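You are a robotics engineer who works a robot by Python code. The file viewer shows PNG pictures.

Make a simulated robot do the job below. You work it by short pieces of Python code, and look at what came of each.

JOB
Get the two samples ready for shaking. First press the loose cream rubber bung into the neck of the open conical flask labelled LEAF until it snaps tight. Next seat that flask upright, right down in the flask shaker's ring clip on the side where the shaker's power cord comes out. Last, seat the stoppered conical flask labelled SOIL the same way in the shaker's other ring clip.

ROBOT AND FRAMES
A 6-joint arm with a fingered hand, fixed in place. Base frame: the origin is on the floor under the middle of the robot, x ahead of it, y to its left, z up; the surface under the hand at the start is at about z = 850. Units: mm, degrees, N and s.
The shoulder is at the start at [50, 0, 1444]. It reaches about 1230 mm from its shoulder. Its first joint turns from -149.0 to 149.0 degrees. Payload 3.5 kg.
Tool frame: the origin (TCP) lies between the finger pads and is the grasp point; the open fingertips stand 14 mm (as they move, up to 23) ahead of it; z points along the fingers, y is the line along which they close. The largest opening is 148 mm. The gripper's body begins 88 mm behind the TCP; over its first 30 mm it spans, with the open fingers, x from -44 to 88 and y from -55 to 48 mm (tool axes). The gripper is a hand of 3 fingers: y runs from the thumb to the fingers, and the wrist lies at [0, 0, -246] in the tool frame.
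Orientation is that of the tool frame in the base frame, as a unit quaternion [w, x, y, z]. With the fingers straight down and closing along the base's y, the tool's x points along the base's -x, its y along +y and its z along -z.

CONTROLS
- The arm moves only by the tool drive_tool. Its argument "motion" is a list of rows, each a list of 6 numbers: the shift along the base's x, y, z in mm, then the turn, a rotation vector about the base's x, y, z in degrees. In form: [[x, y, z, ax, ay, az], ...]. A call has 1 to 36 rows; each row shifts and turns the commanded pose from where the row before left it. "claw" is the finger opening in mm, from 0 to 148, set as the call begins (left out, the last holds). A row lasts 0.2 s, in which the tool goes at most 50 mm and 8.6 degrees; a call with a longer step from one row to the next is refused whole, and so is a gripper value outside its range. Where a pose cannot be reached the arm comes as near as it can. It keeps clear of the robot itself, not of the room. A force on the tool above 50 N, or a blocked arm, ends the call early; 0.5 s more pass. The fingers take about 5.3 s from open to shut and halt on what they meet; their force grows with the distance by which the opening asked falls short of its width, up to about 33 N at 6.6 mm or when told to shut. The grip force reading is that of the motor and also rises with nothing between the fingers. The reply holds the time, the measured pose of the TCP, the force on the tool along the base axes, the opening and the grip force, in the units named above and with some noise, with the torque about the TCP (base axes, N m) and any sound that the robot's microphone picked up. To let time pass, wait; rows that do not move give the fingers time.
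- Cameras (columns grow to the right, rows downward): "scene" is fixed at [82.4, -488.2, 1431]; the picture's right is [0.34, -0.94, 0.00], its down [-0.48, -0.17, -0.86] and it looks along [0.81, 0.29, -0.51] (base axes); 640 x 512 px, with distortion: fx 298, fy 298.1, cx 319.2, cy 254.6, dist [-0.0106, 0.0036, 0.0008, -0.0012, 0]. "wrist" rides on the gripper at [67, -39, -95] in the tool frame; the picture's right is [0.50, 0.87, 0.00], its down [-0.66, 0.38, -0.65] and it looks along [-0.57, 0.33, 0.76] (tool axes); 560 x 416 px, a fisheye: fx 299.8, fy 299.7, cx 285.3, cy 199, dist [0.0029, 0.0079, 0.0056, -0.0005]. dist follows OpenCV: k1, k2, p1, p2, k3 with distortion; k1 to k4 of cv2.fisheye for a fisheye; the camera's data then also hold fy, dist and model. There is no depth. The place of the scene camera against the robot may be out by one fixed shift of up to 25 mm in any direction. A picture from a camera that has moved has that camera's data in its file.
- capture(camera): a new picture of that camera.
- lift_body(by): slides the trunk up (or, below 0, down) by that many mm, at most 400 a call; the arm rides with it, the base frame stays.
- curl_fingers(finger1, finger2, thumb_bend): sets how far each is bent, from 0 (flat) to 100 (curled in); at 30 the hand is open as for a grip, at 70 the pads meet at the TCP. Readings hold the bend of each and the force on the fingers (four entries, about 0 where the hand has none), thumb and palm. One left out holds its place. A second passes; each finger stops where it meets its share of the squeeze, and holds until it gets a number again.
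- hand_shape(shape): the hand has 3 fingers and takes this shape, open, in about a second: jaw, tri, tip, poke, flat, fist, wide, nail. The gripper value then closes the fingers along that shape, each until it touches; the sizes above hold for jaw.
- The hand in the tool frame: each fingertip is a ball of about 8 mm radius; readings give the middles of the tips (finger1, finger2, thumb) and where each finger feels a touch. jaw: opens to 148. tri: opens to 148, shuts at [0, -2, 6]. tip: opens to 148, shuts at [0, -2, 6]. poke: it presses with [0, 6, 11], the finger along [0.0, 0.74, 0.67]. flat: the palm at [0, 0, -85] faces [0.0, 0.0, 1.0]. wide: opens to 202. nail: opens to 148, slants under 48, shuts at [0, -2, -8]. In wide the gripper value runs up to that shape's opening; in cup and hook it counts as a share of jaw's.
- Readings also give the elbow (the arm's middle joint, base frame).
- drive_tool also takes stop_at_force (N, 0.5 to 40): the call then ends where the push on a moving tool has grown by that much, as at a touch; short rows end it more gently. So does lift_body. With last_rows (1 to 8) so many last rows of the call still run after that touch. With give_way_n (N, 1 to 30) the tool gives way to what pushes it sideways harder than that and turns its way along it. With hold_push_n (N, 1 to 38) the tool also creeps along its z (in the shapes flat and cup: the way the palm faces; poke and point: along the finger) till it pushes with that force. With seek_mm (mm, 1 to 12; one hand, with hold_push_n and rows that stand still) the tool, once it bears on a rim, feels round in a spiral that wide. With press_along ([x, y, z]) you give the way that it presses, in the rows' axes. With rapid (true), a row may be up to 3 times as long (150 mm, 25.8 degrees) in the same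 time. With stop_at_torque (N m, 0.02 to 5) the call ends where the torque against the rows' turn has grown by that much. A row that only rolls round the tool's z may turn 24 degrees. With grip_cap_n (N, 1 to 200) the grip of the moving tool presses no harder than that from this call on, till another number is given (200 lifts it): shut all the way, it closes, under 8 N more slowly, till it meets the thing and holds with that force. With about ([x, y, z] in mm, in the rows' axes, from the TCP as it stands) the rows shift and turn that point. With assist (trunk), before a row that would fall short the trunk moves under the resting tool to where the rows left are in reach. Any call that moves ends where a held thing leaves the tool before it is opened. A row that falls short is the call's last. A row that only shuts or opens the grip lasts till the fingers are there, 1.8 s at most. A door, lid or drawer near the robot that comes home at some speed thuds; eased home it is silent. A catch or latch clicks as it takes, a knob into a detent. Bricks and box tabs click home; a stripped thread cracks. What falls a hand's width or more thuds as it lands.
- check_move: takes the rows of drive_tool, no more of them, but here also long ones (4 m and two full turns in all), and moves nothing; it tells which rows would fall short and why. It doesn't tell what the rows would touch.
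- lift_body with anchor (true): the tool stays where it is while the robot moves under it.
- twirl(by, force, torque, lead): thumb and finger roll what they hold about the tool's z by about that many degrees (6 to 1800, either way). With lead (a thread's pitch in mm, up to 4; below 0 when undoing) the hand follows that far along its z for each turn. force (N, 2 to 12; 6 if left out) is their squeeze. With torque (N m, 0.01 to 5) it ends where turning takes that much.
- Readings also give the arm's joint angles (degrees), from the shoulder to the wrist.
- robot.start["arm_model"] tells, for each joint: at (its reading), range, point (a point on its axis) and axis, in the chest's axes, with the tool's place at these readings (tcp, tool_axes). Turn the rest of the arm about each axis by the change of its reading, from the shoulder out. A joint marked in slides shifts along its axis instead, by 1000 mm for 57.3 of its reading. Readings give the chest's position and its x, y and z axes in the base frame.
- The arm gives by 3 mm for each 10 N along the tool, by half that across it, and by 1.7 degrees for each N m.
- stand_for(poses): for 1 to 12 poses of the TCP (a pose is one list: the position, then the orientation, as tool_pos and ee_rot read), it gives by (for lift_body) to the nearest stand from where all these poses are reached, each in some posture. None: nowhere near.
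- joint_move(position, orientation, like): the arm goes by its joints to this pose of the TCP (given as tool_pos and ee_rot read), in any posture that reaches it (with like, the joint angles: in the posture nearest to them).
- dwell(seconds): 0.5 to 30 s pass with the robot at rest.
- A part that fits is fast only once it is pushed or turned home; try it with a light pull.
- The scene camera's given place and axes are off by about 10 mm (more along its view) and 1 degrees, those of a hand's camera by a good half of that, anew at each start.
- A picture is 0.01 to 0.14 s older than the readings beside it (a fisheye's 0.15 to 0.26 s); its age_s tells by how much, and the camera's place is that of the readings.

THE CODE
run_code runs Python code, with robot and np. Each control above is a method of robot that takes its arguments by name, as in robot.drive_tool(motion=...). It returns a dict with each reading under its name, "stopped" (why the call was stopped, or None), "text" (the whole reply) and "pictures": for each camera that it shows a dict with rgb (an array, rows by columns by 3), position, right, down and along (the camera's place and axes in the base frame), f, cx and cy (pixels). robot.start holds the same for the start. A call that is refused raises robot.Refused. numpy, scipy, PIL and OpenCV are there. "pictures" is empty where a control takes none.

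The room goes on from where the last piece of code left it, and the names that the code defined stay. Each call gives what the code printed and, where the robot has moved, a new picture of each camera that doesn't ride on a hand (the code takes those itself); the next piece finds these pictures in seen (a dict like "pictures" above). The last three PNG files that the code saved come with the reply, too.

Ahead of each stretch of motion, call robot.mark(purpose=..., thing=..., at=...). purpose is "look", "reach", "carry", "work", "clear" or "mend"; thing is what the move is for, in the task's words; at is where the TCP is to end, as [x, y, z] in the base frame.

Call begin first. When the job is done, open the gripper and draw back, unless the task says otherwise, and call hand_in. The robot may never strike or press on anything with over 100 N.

Request:
begin()

```text
The code runs in /workdir/runs/start0.
clock: 0.0
tool_pos: [562.6, -297.7, 1198.7]
ee_rot: [0.001, 0.0, 1.0, 0.001]
ft_force: [-0.3, 0.0, 1.1]
moment: [-0.03, -0.01, -0.01]
width: 147.6
gripper_force: 0.0
shape: jaw
bend: [30.0, 30.0, 30.0]
finger forces: [0.0, 0.0, 0.0, 0.0, 0.0, 0.0]
fingertips: [[70.7, 41.6, 5.7], [-71.0, 41.2, 5.5], [-0.1, -81.5, 6.4]]
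joint angles: [30.2, 0.0, 4.8, 3.9, 0.0, -90.0, -120.2]
elbow: [474.9, -250.8, 1444.1]
trunk travel left (down, up): [-959.0, 11.0]
chest position: [-0.5, 0.6, 1443.8]
chest axes: [[1.0, -0.0004, 0.0], [0.0004, 1.0, 0.0], [0.0, 0.0, 1.0]]
at 0 s; pictures: scene
```

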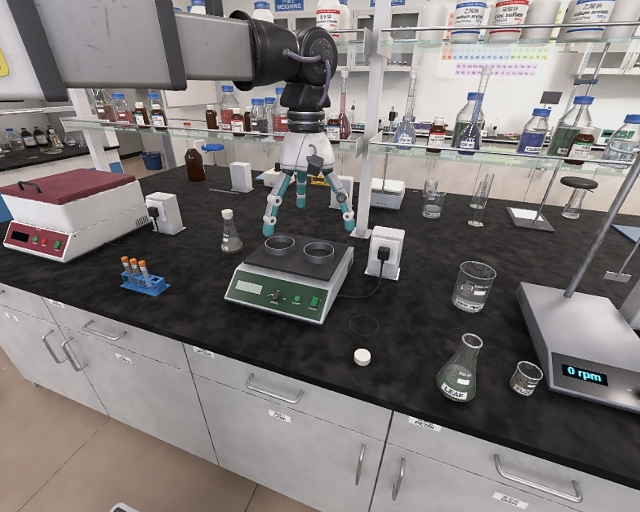

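```python
import cv2, json
from PIL import Image
print({k:v for k,v in robot.start.items() if k!='pictures'})
s=robot.capture(camera='scene'); w=robot.capture(camera='wrist')
S0=s['pictures']['scene']; W0=w['pictures']['wrist']
print({k:v for k,v in S0.items() if k!='rgb'});print({k:v for k,v in W0.items() if k!='rgb'})
def crop(p,box,sc,name):
    im=Image.fromarray(p['rgb'] if isinstance(p,dict) else p).crop(box)
    im=im.resize((im.width*sc,im.height*sc),Image.LANCZOS); im.save(name)
crop(S0,(200,190,420,350),5,'a.png')
crop(S0,(330,300,560,420),5,'b.png')
crop(W0,(0,0,560,416),2,'c.png')
```

```text
{'stopped': None, 'text': 'clock: 0.0\ntool_pos: [562.6, -297.7, 1198.7]\nee_rot: [0.001, 0.0, 1.0, 0.001]\nft_force: [-0.3, 0.0, 1.1]\nmoment: [-0.03, -0.01, -0.01]\nwidth: 147.6\ngripper_force: 0.0\nshape: jaw\nbend: [30.0, 30.0, 30.0]\nfinger forces: [0.0, 0.0, 0.0, 0.0, 0.0, 0.0]\nfingertips: [[70.7, 41.6, 5.7], [-71.0, 41.2, 5.5], [-0.1, -81.5, 6.4]]\njoint angles: [30.2, 0.0, 4.8, 3.9, 0.0, -90.0, -120.2]\nelbow: [474.9, -250.8, 1444.1]\ntrunk travel left (down, up): [-959.0, 11.0]\nchest position: [-0.5, 0.6, 1443.8]\nchest axes: [[1.0, -0.0004, 0.0], [0.0004, 1.0, 0.0], [0.0, 0.0, 1.0]]', 'clock': 0.0, 'tool_pos': [562.6, -297.7, 1198.7], 'ee_rot': [0.001, 0.0, 1.0, 0.001], 'ft_force': [-0.3, 0.0, 1.1], 'moment': [-0.03, -0.01, -0.01], 'width': 147.6, 'gripper_force': 0.0, 'shape': 'jaw', 'bend': [30.0, 30.0, 30.0], 'finger forces': [0.0, 0.0, 0.0, 0.0, 0.0, 0.0], 'fingertips': [[70.7, 41.6, 5.7], [-71.0, 41.2, 5.5], [-0.1, -81.5, 6.4]], 'joint angles': [30.2, 0.0, 4.8, 3.9, 0.0, -90.0, -120.2], 'elbow': [474.9, -250.8, 1444.1], 'trunk travel left (down, up)': [-959.0, 11.0], 'chest position': [-0.5, 0.6, 1443.8], 'chest axes': [[1.0, -0.0004, 0.0], [0.0004, 1.0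, 0.0], [0.0, 0.0, 1.0]], 'arm_model': {'at': [30.21, 0.0, 4.85, 3.88, -0.01, -90.0, -120.19], 'range': [[-147.0, 147.0], [0.0, 0.0], [0.0, 16.0], [0.0, 16.0], [-164.0, 164.0], [-115.0, 115.0], [-172.0, 172.0]], 'point': [[50.0, 0.0, -109.9], [50.0, 0.0, 0.1], [399.7, -203.6, 0.1], [475.5, -247.7, 0.1], [475.5, -247.7, 0.1], [561.9, -298.1, 0.1], [561.9, -298.1, -64.9]], 'axis': [[0.0, 0.0, -1.0], [0.0, 0.0, 0.0], [0.8642, -0.5032, 0.0], [0.8642, -0.5032, 0.0], [0.8642, -0.5032, 0.0], [-0.5032, -0.8642, 0.0001], [0.0, -0.0001, -1.0]], 'slides': [False, False, True, True, False, False, False], 'tcp': [561.9, -298.1, -245.6], 'tool_axes': [[-1.0, 0.0004, 0.0], [0.0004, 1.0, -0.0001], [0.0, -0.0001, -1.0]]}}
{'position': array([  82.4, -488.2, 1431. ]), 'right': array([ 0.3414, -0.9399,  0.    ]), 'down': array([-0.4806, -0.1746, -0.8594]), 'along': array([ 0.8077,  0.2934, -0.5114]), 'f': 298.0, 'cx': 319.2, 'cy': 254.6, 'fy': 298.1, 'dist': array([-0.0106,  0.0036,  0.0008, -0.0012,  0.    ]), 'model': 'radial', 'age_s': 0.021}
{'position': array([ 494. , -339.1, 1292.5]), 'right': array([-4.995e-01,  8.664e-01,  3.000e-04]), 'down': array([0.6557, 0.3779, 0.6536]), 'along': array([ 0.5662,  0.3266, -0.7568]), 'f': 299.8, 'cx': 285.3, 'cy': 199.0, 'fy': 299.7, 'dist': array([ 0.0029,  0.0079,  0.0056, -0.0005]), 'model': 'fisheye', 'age_s': 0.173}
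at 0 s; pictures: a.png, b.png, c.png
```

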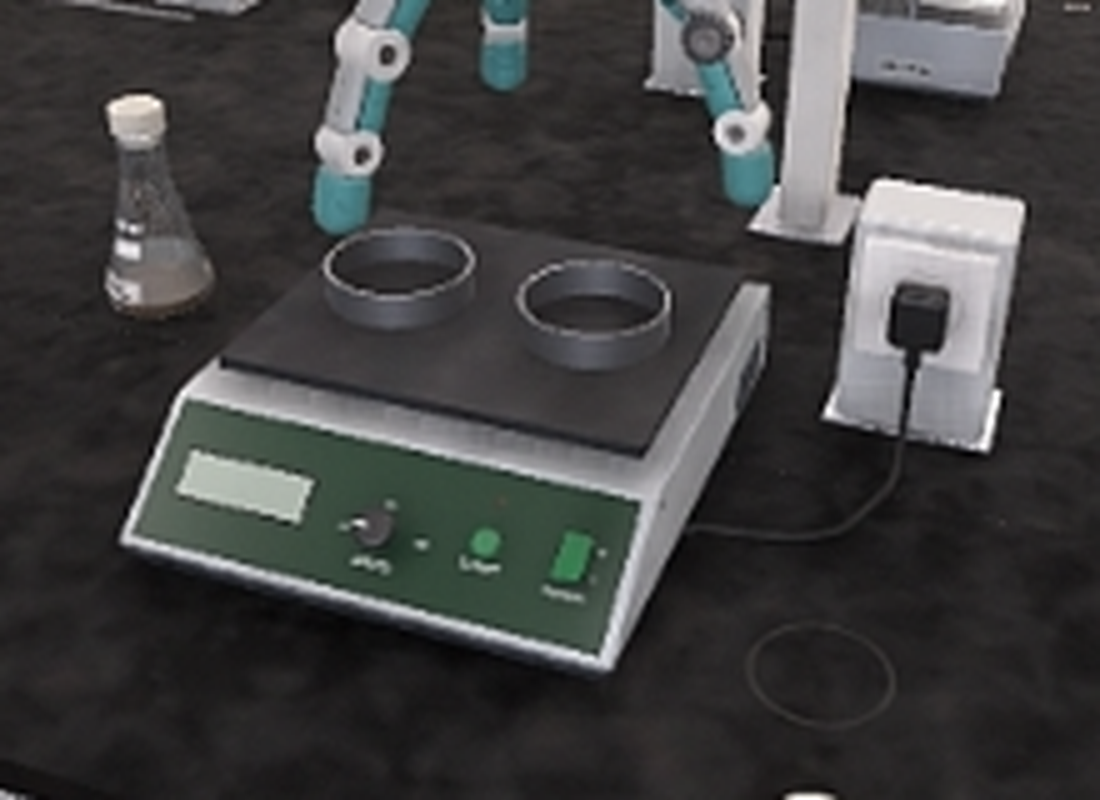

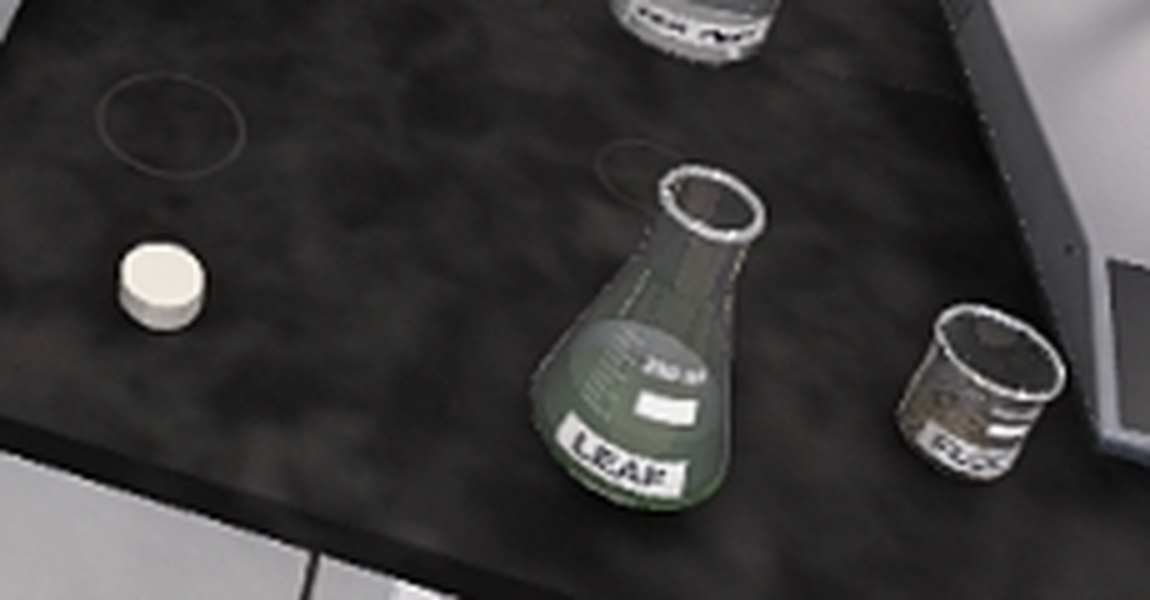

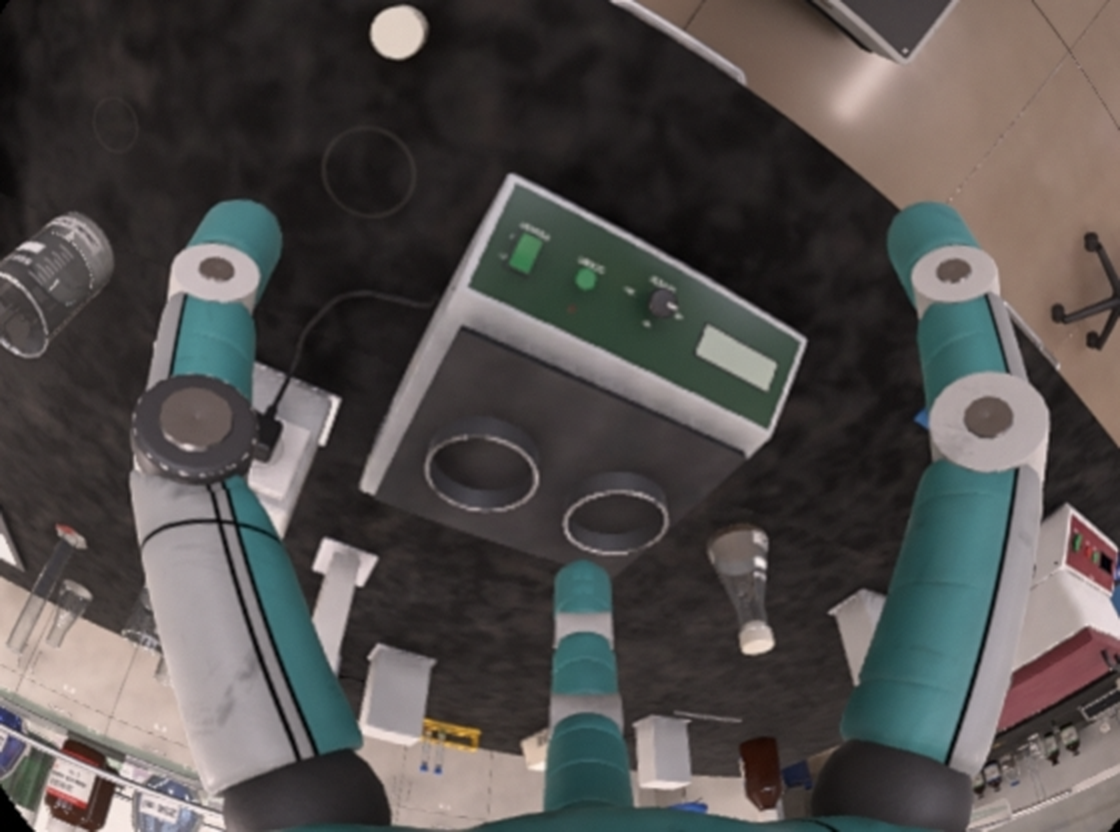

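```python
from scipy.spatial.transform import Rotation as Rot
from scipy.optimize import least_squares
def Kof(p): return np.array([[p['f'],0,p['cx']],[0,p['fy'],p['cy']],[0,0,1.]])
def Rof(p): return np.stack([p['right'],p['down'],p['along']],1)
def ray(p,u,v):
    pt=np.array([[[u,v]]],float)
    if p['model']=='fisheye': n=cv2.fisheye.undistortPoints(pt,Kof(p),np.array(p['dist'],float))[0,0]
    else: n=cv2.undistortPoints(pt,Kof(p),np.array(p['dist'],float))[0,0]
    d=Rof(p)@np.array([n[0],n[1],1]); return np.array(p['position'],float),d/np.linalg.norm(d)
def proj(p,X):
    X=np.atleast_2d(np.array(X,float)); c=(X-p['position'])@Rof(p)
    if p['model']=='fisheye':
        r=np.hypot(c[:,0],c[:,1]); th=np.arctan2(r,c[:,2]); k=p['dist']
        td=th*(1+k[0]*th**2+k[1]*th**4+k[2]*th**6+k[3]*th**8)
        return np.stack([p['cx']+p['f']*td*c[:,0]/r,p['cy']+p['fy']*td*c[:,1]/r],1)
    return cv2.projectPoints(c.reshape(-1,1,3),np.zeros(3),np.zeros(3),Kof(p),np.array(p['dist'],float))[0][:,0]
def onz(p,u,v,z):
    o,d=ray(p,u,v); return o+d*(z-o[2])/d[2]
def tri(obs):
    A=np.zeros((3,3));b=np.zeros(3);rs=[]
    for p,u,v in obs:
        o,d=ray(p,u,v);M=np.eye(3)-np.outer(d,d);A+=M;b+=M@o;rs.append((o,M))
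    X=np.linalg.solve(A,b);return X.round(1),[round(float(np.linalg.norm(M@(X-o))),1) for o,M in rs]
np.set_printoptions(suppress=True,precision=2)
def A(u,v): return (S0,200+(u+.5)/5-.5,190+(v+.5)/5-.5)
def B(u,v): return (S0,330+(u+.5)/5-.5,300+(v+.5)/5-.5)
def C(u,v): return (W0,(u+.5)/2-.5,(v+.5)/2-.5)
prs={'bung':(B(162,274),C(397,32)),'stain':(B(171,125),C(368,172)),'ringR':(A(594,299),C(482,472)),'ringL':(A(399,262),C(616,521)),
'soilbung':(A(136,106),C(757,641)),'cornerFR':(A(612,665),C(512,175)),'cornerFL':(A(122,541),C(806,340)),'platFR':(A(644,451),C(464,328)),'platFL':(A(220,357),C(745,456)),'start':(A(486,543),C(586,279)),'stain2':(B(650,176),C(115,124))}
for k,v in prs.items(): print(k,tri(v))
print(onz(*B(171,125),850),onz(*C(368,172),850))
T=np.array(s['tool_pos']);Rt=Rot.from_quat(np.roll(s['ee_rot'],-1)).as_matrix()
tips=T+np.array(s['fingertips'])@Rt.T
print(tips,proj(S0,tips),proj(W0,tips))
print([A(341,205)[1:],A(504,68)[1:],A(748,182)[1:]])
crop(S0,(340,335,385,375),20,'a.png')
crop(S0,(210,200,255,260),16,'b.png')
crop(W0,(340,250,400,335),12,'c.png')
```

```text
bung (array([ 585.1, -420.8,  857.3]), [4.9, 4.9])
stain (array([ 700.9, -400.4,  843.4]), [5.2, 5.2])
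ringR (array([ 824.8, -221.9,  980.7]), [5.6, 5.6])
ringL (array([848.2, -79.4, 963.4]), [8.5, 8.5])
soilbung (array([966.8, 206.9, 980.7]), [10.3, 10.3])
cornerFR (array([ 643.6, -297.5,  866.9]), [4.8, 4.8])
cornerFL (array([650. ,  16.5, 853.3]), [8.8, 8.8])
platFR (array([ 733.6, -283.5,  943.7]), [4.2, 4.2])
platFL (array([749.8,   0.1, 928.9]), [8.7, 8.7])
start (array([ 679.1, -211.8,  898. ]), [6.7, 6.7])
stain2 (array([ 752.8, -648.2,  841.1]), [3.3, 3.3])
[ 689.99 -397.37  850.  ] [ 700.9  -404.01  850.  ]
Traceback (most recent call last):
  File "code2", line 33, in <module>
    T=np.array(s['tool_pos']);Rt=Rot.from_quat(np.roll(s['ee_rot'],-1)).as_matrix()
               ~^^^^^^^^^^^^
KeyError: 'tool_pos'
at 0 s; pictures: none, as the robot has not moved
```

```python
s=robot.start
T=np.array(s['tool_pos']);Rt=Rot.from_quat(np.roll(s['ee_rot'],-1)).as_matrix()
tips=T+np.array(s['fingertips'])@Rt.T
print(tips,proj(S0,tips),proj(W0,tips)*2)
print([A(341,205)[1:],A(504,68)[1:],A(748,182)[1:]])
crop(S0,(340,335,385,375),20,'a.png')
crop(S0,(210,200,255,260),16,'b.png')
crop(W0,(340,250,400,335),12,'c.png')
```

```text
[[ 491.91 -256.09 1192.94]
 [ 633.61 -256.49 1193.42]
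 [ 562.71 -379.19 1192.14]] [[274.34 235.85]
 [305.3  207.1 ]
 [352.99 230.1 ]] [[936.17 222.27]
 [576.4  583.95]
 [221.96 217.94]]
[(267.8, 230.6), (300.4, 203.2), (349.2, 226.0)]
at 0 s; pictures: a.png, b.png, c.png
```

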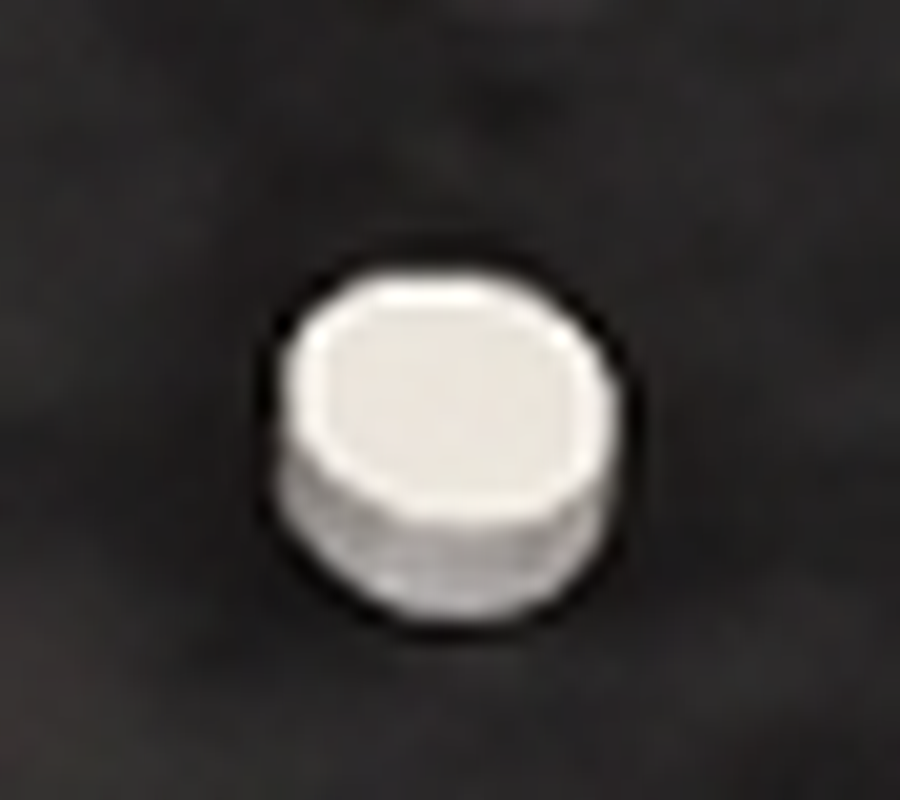

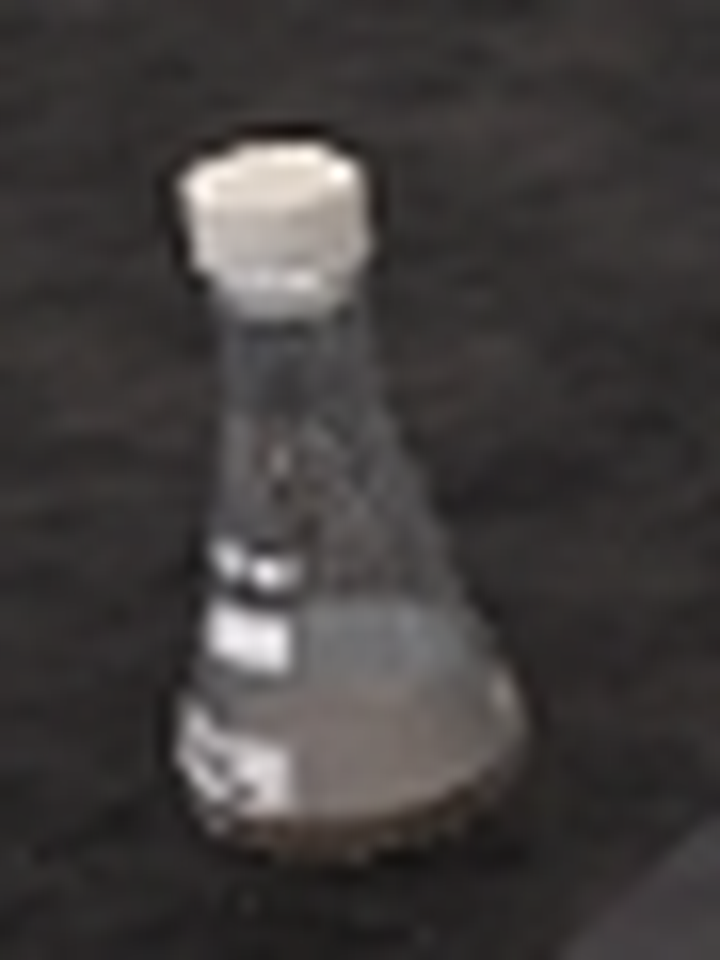

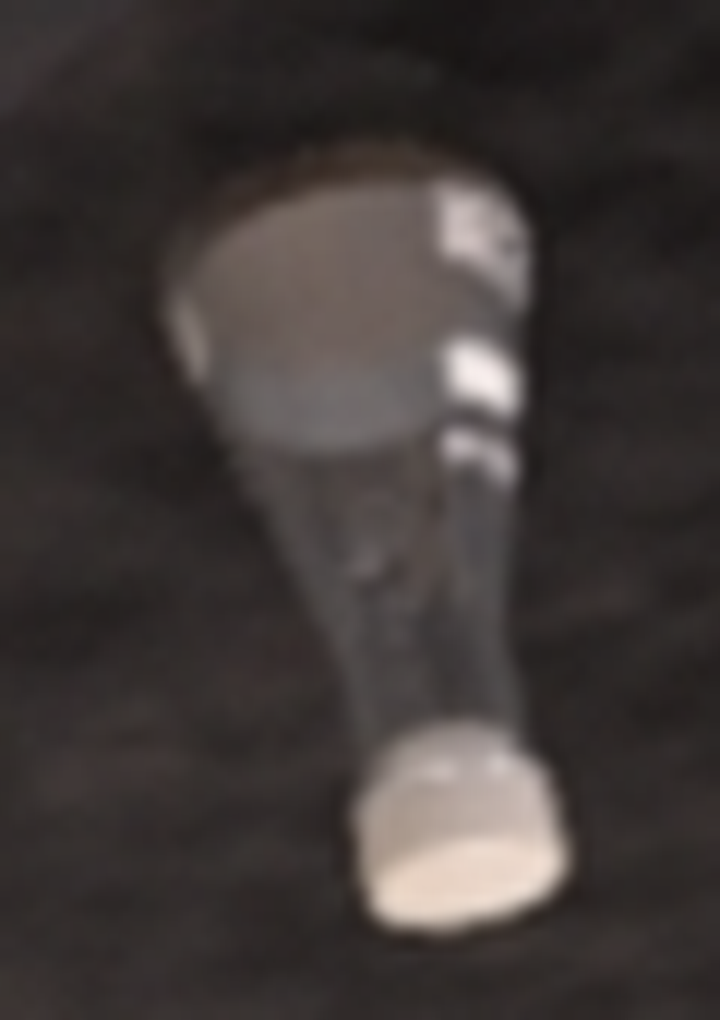

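```python
for m in ([[10,-120,-200,0,0,0]],[[10,-120,0,0,0,0]],[[0,0,-20,0,0,0]]*12):
    print(robot.check_move(motion=m)['text'])
print(onz(*B(630,425),855),onz(*B(713,203),990),onz(S0,567,295,900),onz(*B(965,430),850))
crop(S0,(0,0,640,512),2,'a.png')
crop(S0,(250,160,370,245),10,'b.png')
im=Image.new('RGB',(1440,480))
for i,(u,v) in enumerate([(465,120),(291,295),(120,120)]):
    im.paste(Image.fromarray(W0['rgb']).crop((u-30,v-30,u+30,v+30)).resize((480,480),Image.LANCZOS),(480*i,0))
im.save('c.png')
```

```text
would fall short: row 1 (row 1: the arm can't take that pose from this posture; short by 233.0 mm and 0.0 degrees; the last pose is in reach with the trunk moved by -200.0 mm; with assist the robot looks for a place from which the rows are in reach)
fingertips at the last pose, as now bent (base frame): [[501.0, -377.0, 992.0], [643.0, -377.0, 992.0], [572.0, -500.0, 992.0]]
every row is in reach
fingertips at the last pose, as now bent (base frame): [[501.0, -377.0, 1192.0], [643.0, -377.0, 1192.0], [572.0, -500.0, 1192.0]]
would fall short: row 1, 2, 3, 4, 5, 6, 7, 8, 9, 10, 11, 12 (row 1: the arm can't take that pose from this posture; short by 20.0 mm and 0.0 degrees; no clear posture reaches the last pose from here; with assist the robot looks for a place from which the rows are in reach)
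fingertips at the last pose, as now bent (base frame): [[491.0, -257.0, 952.0], [633.0, -257.0, 952.0], [562.0, -380.0, 952.0]]
[ 572.1  -628.03  855.  ] [ 573.64 -628.71  990.  ] [ 951.85 -926.6   900.  ] [ 623.73 -768.69  850.  ]
at 0 s; pictures: scene, a.png, b.png, c.png
```

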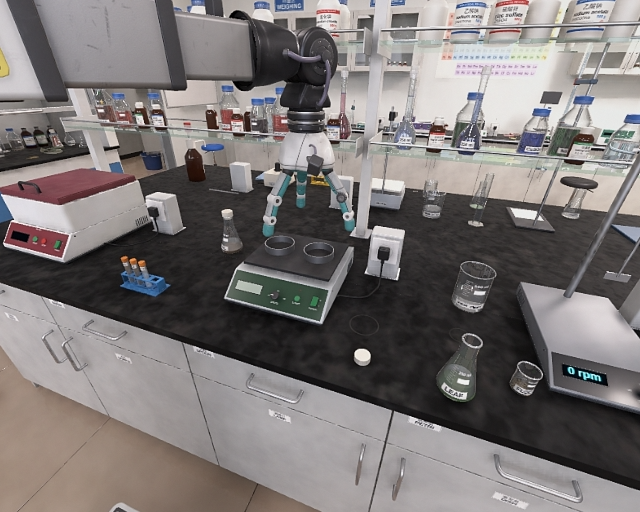

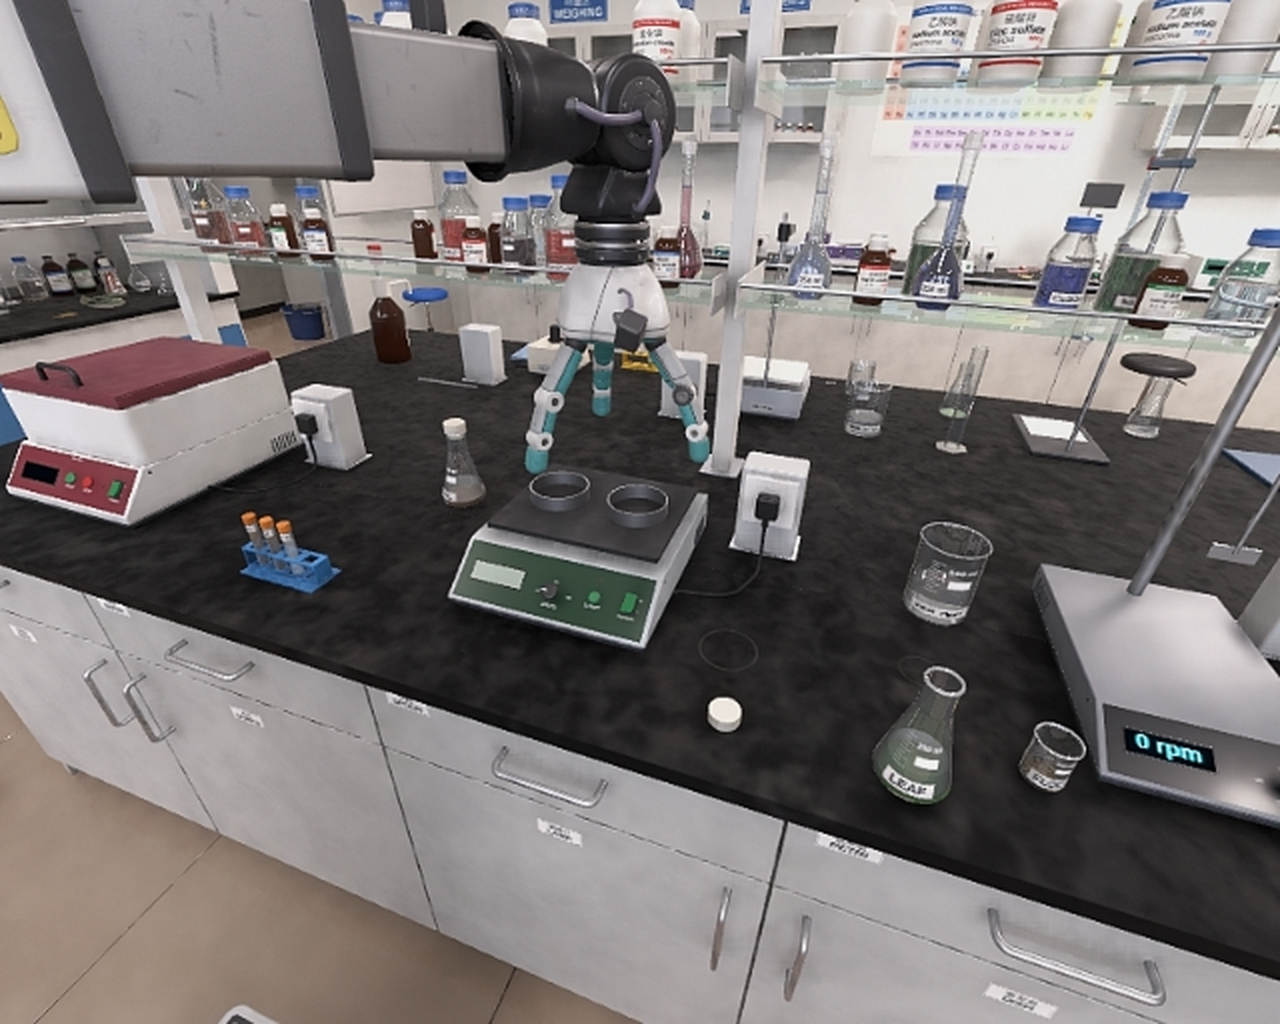

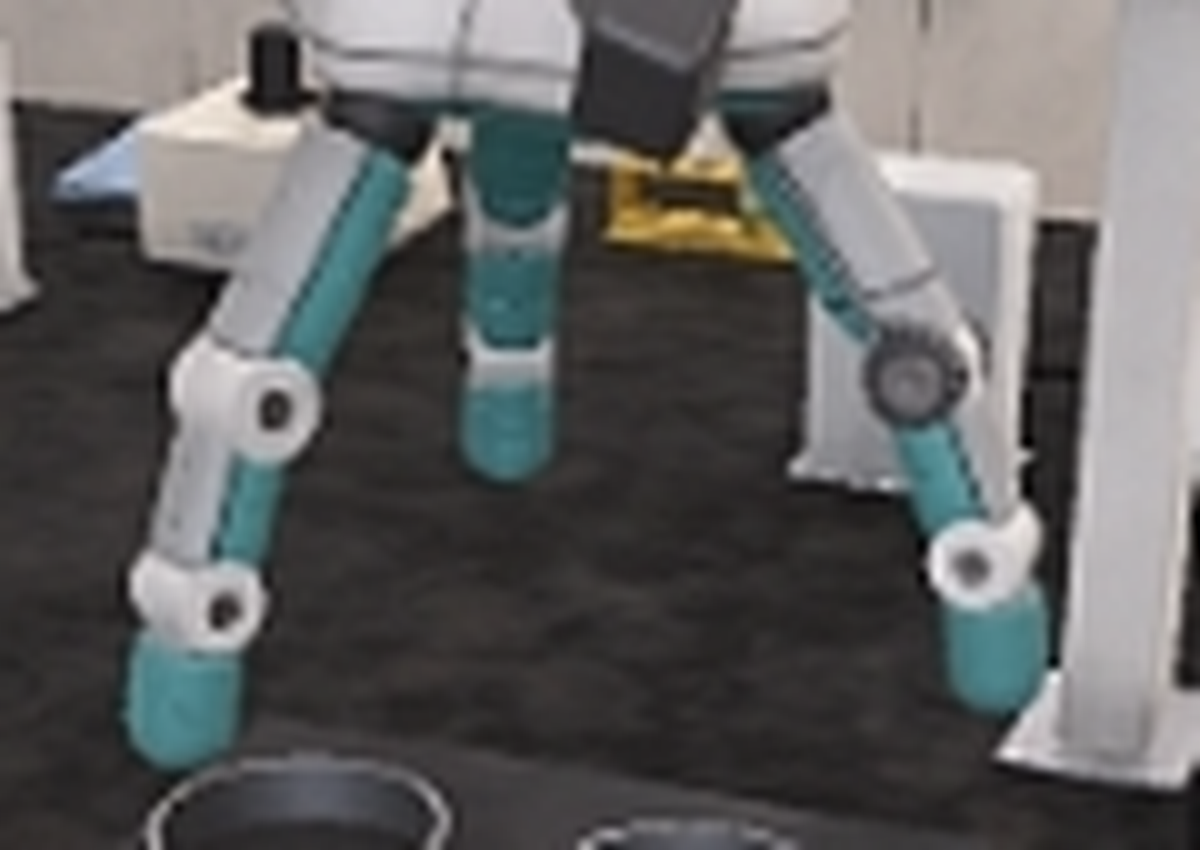

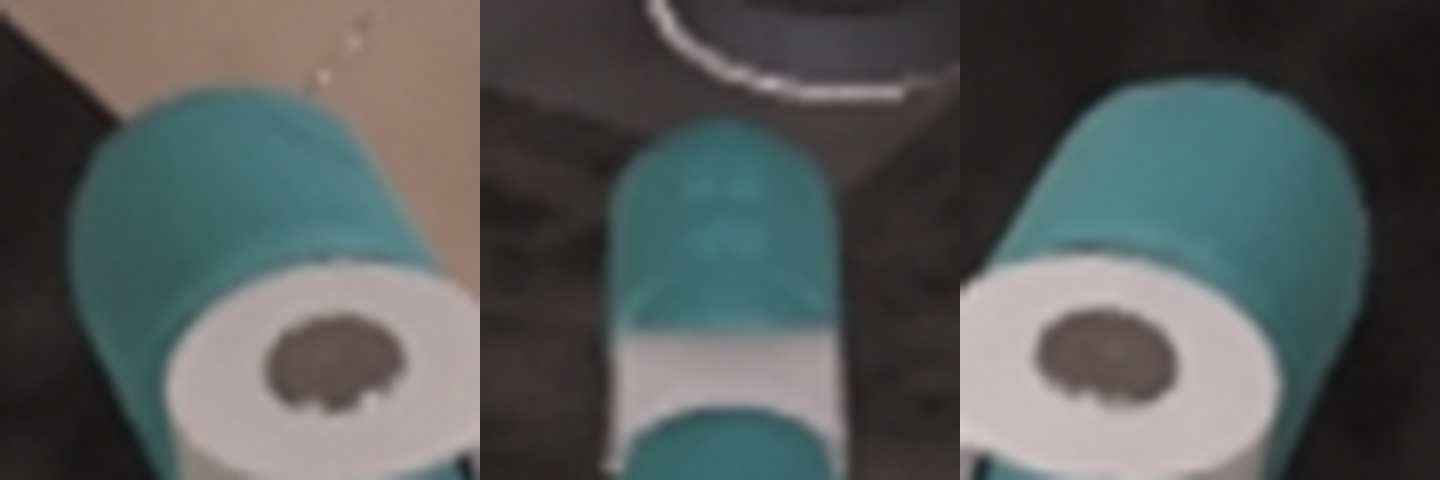

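```python
PICS={'S':S0,'W0':W0}
OBS=[] # (point, pic, u, v, sigma)
for k,(a,c) in prs.items():
    OBS.append((k,'S',a[1],a[2],0.6)); OBS.append((k,'W0',c[1],c[2],0.7))
KNOWN=[] # (X,pic,u,v,sigma)
for X,(u,v) in zip(tips,[(184,722),(507,443),(997,672)]): KNOWN.append((X,'S',250+u/10-.5,160+v/10-.5,0.7))
for X,(u,v),sg in zip(tips,[(462.3,117),(291,292),(121,116)],(3,2,3)): KNOWN.append((X,'W0',u,v,sg))
SAMEZ=[('ringR','ringL'),('cornerFR','cornerFL'),('platFR','platFL'),('stain','stain2')]
ZP={'stain':(850,4)}
def adj(p,d):
    q=dict(p);R=Rof(p);q['position']=np.array(p['position'])+R@d[:3]
    R2=R@Rot.from_rotvec(np.radians(d[3:6])).as_matrix();q['right'],q['down'],q['along']=R2.T;return q
def BA(verbose=True):
    global CAL,PTS,CAM
    names=sorted({o[0] for o in OBS}); wn=[k for k in PICS if k!='S']
    P0=[tri([(PICS[o[1]],o[2],o[3]) for o in OBS if o[0]==n])[0] for n in names]
    n0=12+6*len(wn)
    def cams(x):
        c={'S':adj(S0,x[:6])}
        for i,k in enumerate(wn): c[k]=adj(PICS[k],x[6:12]+x[12+6*i:18+6*i])
        return c
    def f(x):
        c=cams(x);P=dict(zip(names,x[n0:].reshape(-1,3)));r=[]
        for k in c:
            o=[a for a in OBS if a[1]==k]
            if o: r+=list(((proj(c[k],[P[a[0]] for a in o])-[a[2:4] for a in o])/np.array([[a[4]] for a in o])).ravel())
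        for X,k,u,v,sg in KNOWN: r+=list((proj(c[k],X)[0]-[u,v])/sg)
        for a,b in SAMEZ: r.append((P[a][2]-P[b][2])/1.)
        for a,(z,sg) in ZP.items(): r.append((P[a][2]-z)/sg)
        r+=list(x[:12]/[14,14,16,.8,.8,.8,4,4,6,.5,.5,.5])
        r+=list(x[12:n0]/np.tile([.6,.6,.6,.12,.12,.12],len(wn)))
        return np.array(r)
    x0=np.r_[np.zeros(n0),np.ravel(P0)]
    R=least_squares(f,x0,loss='soft_l1',f_scale=2)
    CAL=R.x[:12];PTS=dict(zip(names,R.x[n0:].reshape(-1,3)));CAM=cams(R.x)
    sd=np.sqrt(np.diag(np.linalg.inv(R.jac.T@R.jac)))
    print('cal',CAL,'\nsd',sd[:12],'rms',np.sqrt(np.mean(R.fun**2)),'max',abs(R.fun).max())
    if verbose:
        for n,s_ in zip(names,sd[n0:].reshape(-1,3)):
            if not n.startswith('_'): print(n,PTS[n],s_)
BA()
for z in (980,990,1000): print(onz(CAM['S'],*B(713,203)[1:],z))
print(onz(CAM['S'],*B(630,420)[1:],860))
```

```text
cal [ 2.81  5.46 17.14  0.09  0.66 -0.45 -1.63 -1.5  -5.88 -0.02  0.06  0.24] 
sd [3.88 3.64 4.14 0.36 0.39 0.3  1.43 1.31 1.5  0.36 0.36 0.33] rms 0.3530162327598714 max 1.0715527132843876
bung [ 582.09 -427.08  864.04] [3.   2.42 4.55]
cornerFL [641.6   -7.25 869.52] [4.02 5.   5.14]
cornerFR [ 642.01 -305.21  869.6 ] [3.49 2.27 5.09]
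platFL [739.61 -20.6  939.17] [5.17 5.46 5.16]
platFR [ 737.25 -289.74  939.13] [4.68 2.26 5.13]
ringL [845.46 -90.84 964.52] [8.96 6.2  7.12]
ringR [ 844.63 -223.36  964.54] [8.74 3.72 7.11]
soilbung [ 925.29  154.9  1002.77] [14.   14.16  8.74]
stain [ 698.47 -407.52  847.72] [3.49 2.61 3.69]
stain2 [ 747.55 -651.09  847.72] [4.44 4.33 3.79]
start [ 677.79 -220.93  900.02] [4.15 2.86 5.66]
[ 588.6  -635.51  980.  ]
[ 577.31 -632.11  990.  ]
[ 566.02 -628.71 1000.  ]
[ 577.25 -632.44  860.  ]
at 0 s; pictures: none, as the robot has not moved
```

```python
LAST=robot.start
def show(r):
    global LAST; LAST=r
    print({k:r[k] for k in ('stopped','clock','tool_pos','ee_rot','ft_force','moment','width','gripper_force','finger forces','fingertips') if k in r})
    extra=[l for l in r['text'].split('\n') if l.split(':')[0] not in ('clock','tool_pos','ee_rot','ft_force','moment','width','gripper_force','finger forces','fingertips','shape','elbow','chest axes','trunk travel left (down, up)')]
    print(extra); return r
def prof(n):
    t=np.linspace(0,1,n+1);s=3*t**2-2*t**3;return np.diff(s)
def rows(d,n,yaw=0): return [[float(d[0]*a),float(d[1]*a),0,0,0,float(yaw*a)] for a in prof(n)]
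def wcap(name):
    PICS_ALL[name]=robot.capture(camera='wrist')['pictures']['wrist']; return PICS_ALL[name]
PICS_ALL={}
robot.mark(purpose='reach',thing='cream rubber bung',at=[578,-426,885])
r=show(robot.drive_tool(motion=rows([578-562.3,-426+298],9,-45),claw=80))
import time; time.sleep(0.3)
W1=wcap('W1'); S1=robot.capture(camera='scene')['pictures']['scene']; R1=r
crop(W1,(0,0,560,416),2,'a.png')
```

```text
{'stopped': None, 'clock': 2.2, 'tool_pos': [577.5, -425.3, 1198.7], 'ee_rot': [0.0, 0.381, 0.924, 0.001], 'ft_force': [-0.1, -0.1, -0.4], 'moment': [-0.02, 0.02, 0.03], 'width': 79.1, 'gripper_force': 0.1, 'finger forces': [0.1, 0.0, 0.0, 0.0, 0.0, 0.1], 'fingertips': [[41.0, 24.6, 5.9], [-40.9, 24.2, 5.5], [-0.4, -47.5, 6.0]]}
['bend: [48.0, 48.0, 49.0]', 'joint angles: [38.9, 0.0, 7.3, 6.4, 0.0, -90.1, -83.9]', "joints allow a turn about the tool's z of: [250.0, -80.0]", 'chest position: [-0.5, 0.5, 1443.8]']
at 2 s; pictures: scene, a.png
```

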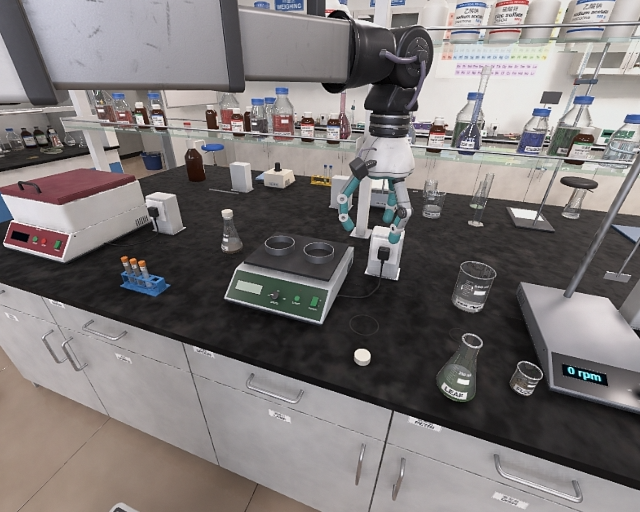

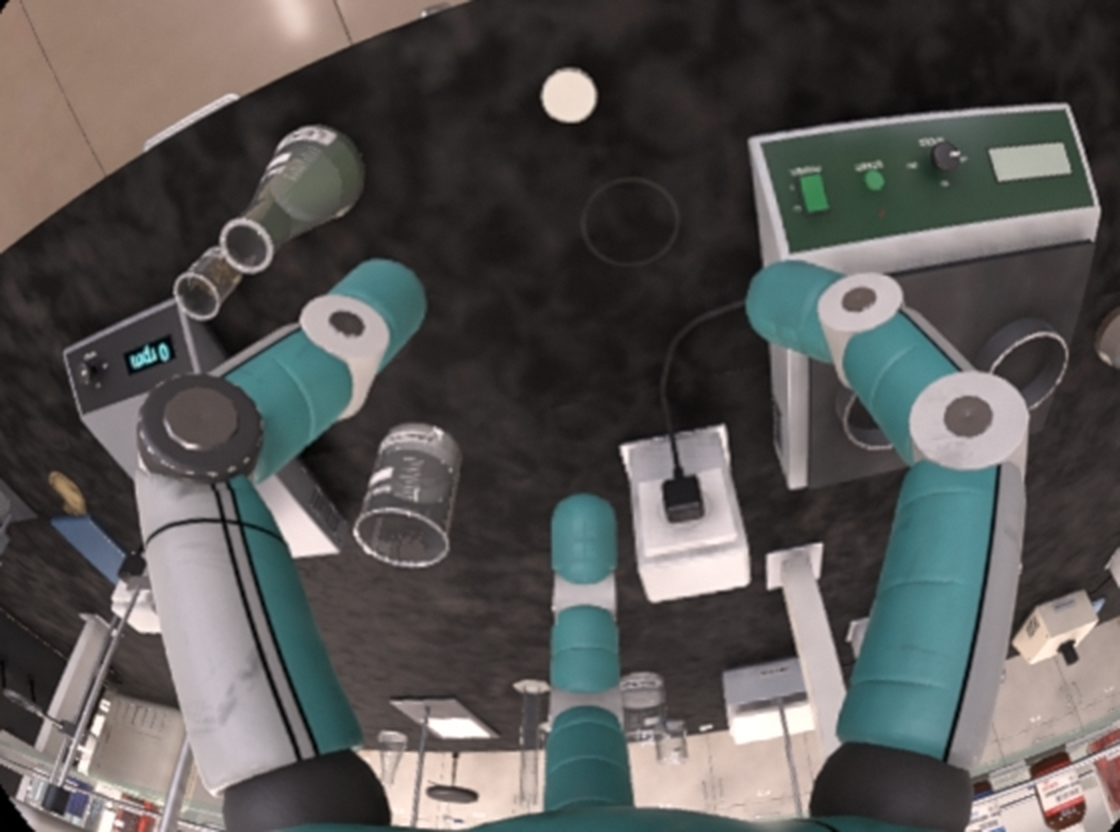

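```python
r=show(robot.lift_body(by=-265))
time.sleep(0.3)
W2=wcap('W2'); S2=robot.capture(camera='scene')['pictures']['scene']; R2=r
crop(W2,(0,0,560,416),2,'a.png')
crop(S2,(315,280,415,380),9,'b.png')
```

```text
{'stopped': None, 'clock': 5.7, 'tool_pos': [578.2, -426.3, 933.5], 'ee_rot': [0.0, 0.381, 0.924, 0.001], 'ft_force': [-0.3, 0.1, -0.2], 'moment': [0.01, 0.01, -0.01], 'width': 79.1, 'gripper_force': 0.1, 'finger forces': [0.1, 0.0, 0.0, 0.0, 0.0, 0.0], 'fingertips': [[41.0, 24.6, 5.9], [-40.9, 24.2, 5.5], [-0.4, -47.5, 6.0]]}
['bend: [48.0, 48.0, 49.0]', 'joint angles: [38.9, 0.0, 7.3, 6.4, 0.0, -90.0, -84.0]', 'chest position: [0.9, 0.2, 1179.7]']
at 6 s; pictures: scene, a.png, b.png
```

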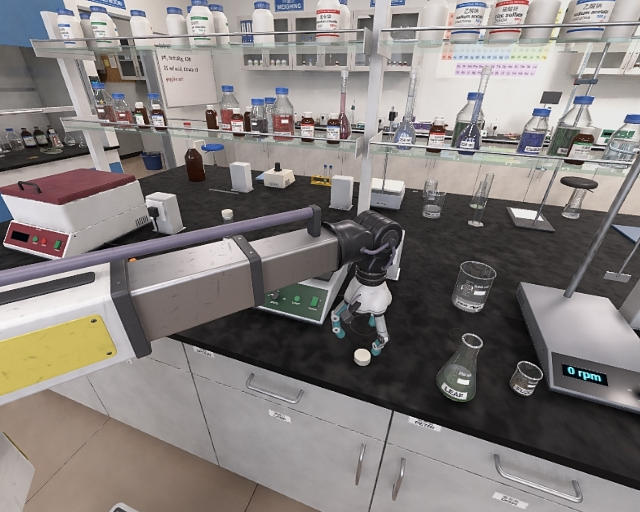

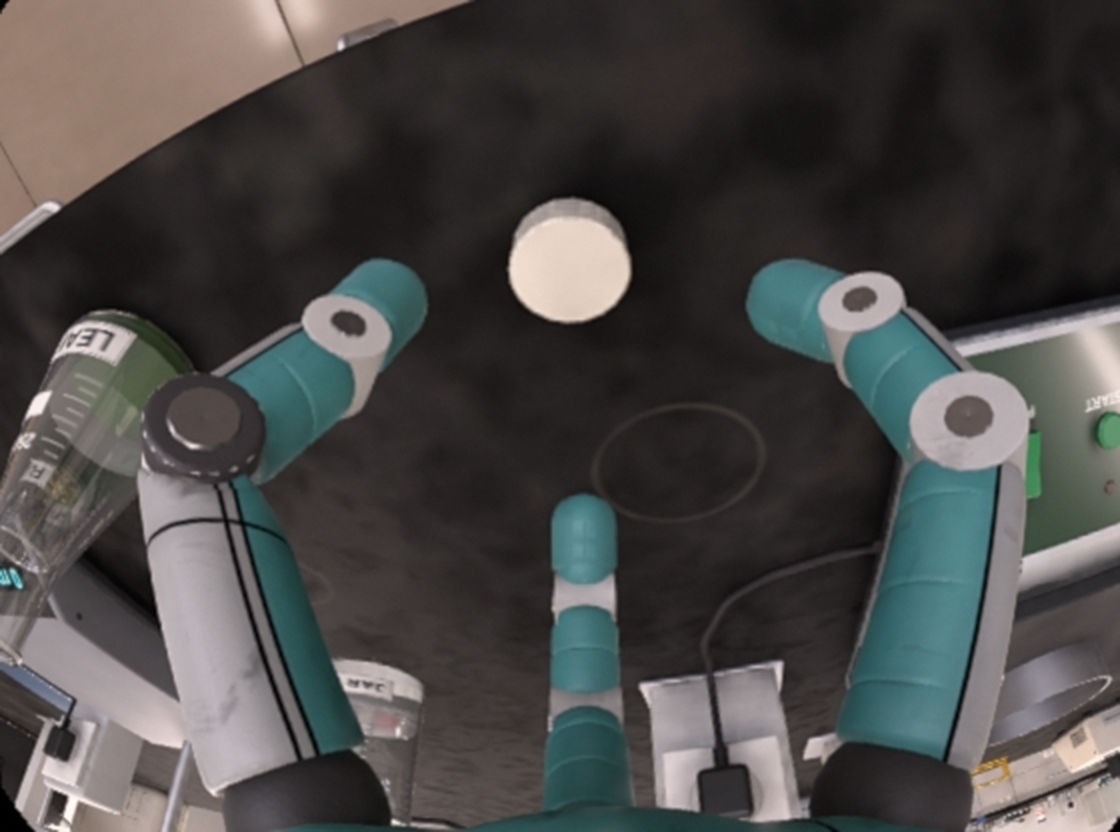

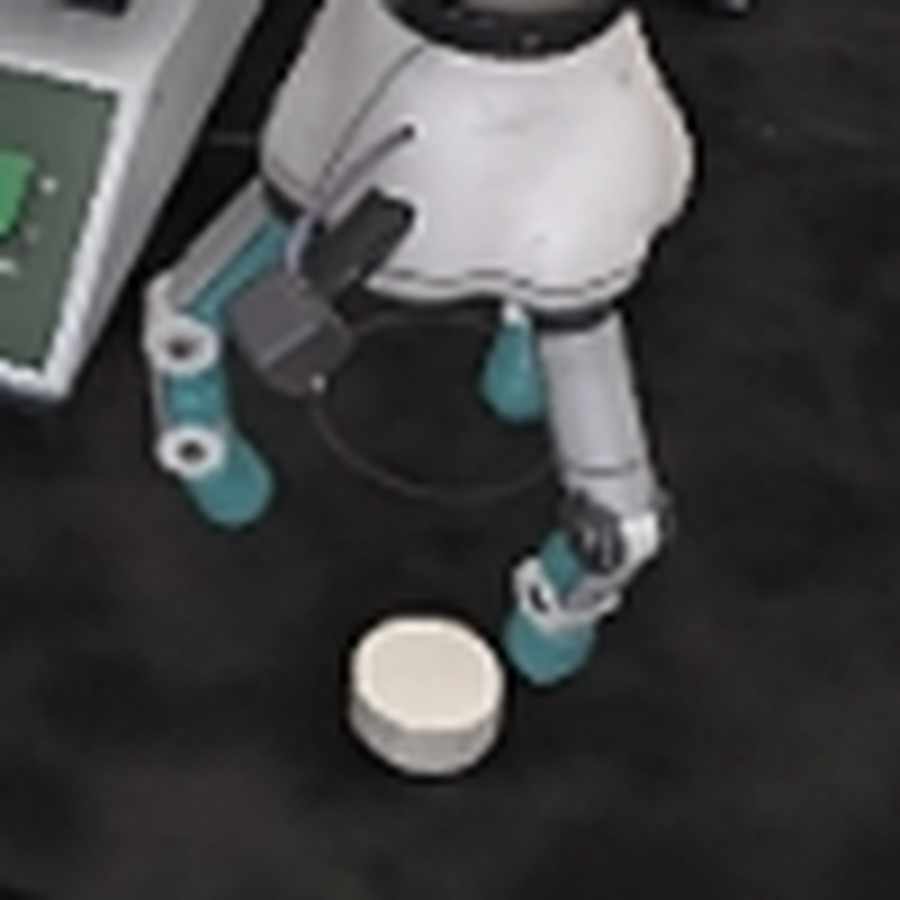

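```python
def sheet(items,name,half=20,sc=8,cols=4):
    n=len(items);sz=2*half*sc;im=Image.new('RGB',(cols*sz,((n+cols-1)//cols)*sz))
    for i,(p,u,v) in enumerate(items):
        M=np.array([[1/sc,0,u-half],[0,1/sc,v-half]])
        t=cv2.warpAffine(p['rgb'],M,(sz,sz),flags=cv2.INTER_CUBIC|cv2.WARP_INVERSE_MAP)
        t=(255*(t/255.)**0.75).astype(np.uint8)
        cv2.drawMarker(t,(sz//2,sz//2),(255,0,0),cv2.MARKER_CROSS,12,1)
        im.paste(Image.fromarray(t),((i%cols)*sz,(i//cols)*sz))
    im.save(name)
def h(u,v): return ((u+.5)/2-.5,(v+.5)/2-.5)
PICS['W1']=W1;PICS['W2']=W2
new=[('bung','W1',*h(569,96)),('bung','W2',*h(570,269)),('stain','W1',*h(630,221)),('stain','W2',*h(680,462)),('cornerFR','W1',*h(751,139)),('cornerFL','W1',*h(1067,104)),('start','W1',*h(875,181)),('start','W2',*h(1113,431)),
('mouth','W1',*h(247,245)),('mouth','S',*B(713,203)[1:]),('sockL','W1',*h(724,426)),('sockL','W2',*h(782,662)),('sockL','W0',*h(341,399)),('sockL','S',*A(822,416)[1:]),('sockR','W1',*h(621,446)),('sockR','W2',*h(639,684)),('sockR','S',*A(991,451)[1:]),('led','W0',*h(571,310)),('led','W1',*h(882,213)),('led','W2',*h(1110,488))]
sheet([(PICS[k],u,v) for _,k,u,v in new],'a.png',half=18,sc=8,cols=5)
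sheet([(PICS[o[1]],o[2],o[3]) for o in OBS],'b.png',half=18,sc=7,cols=6)
crop(W2,(245,85,325,175),10,'c.png')
```

```text
at 6 s; pictures: a.png, b.png, c.png
```

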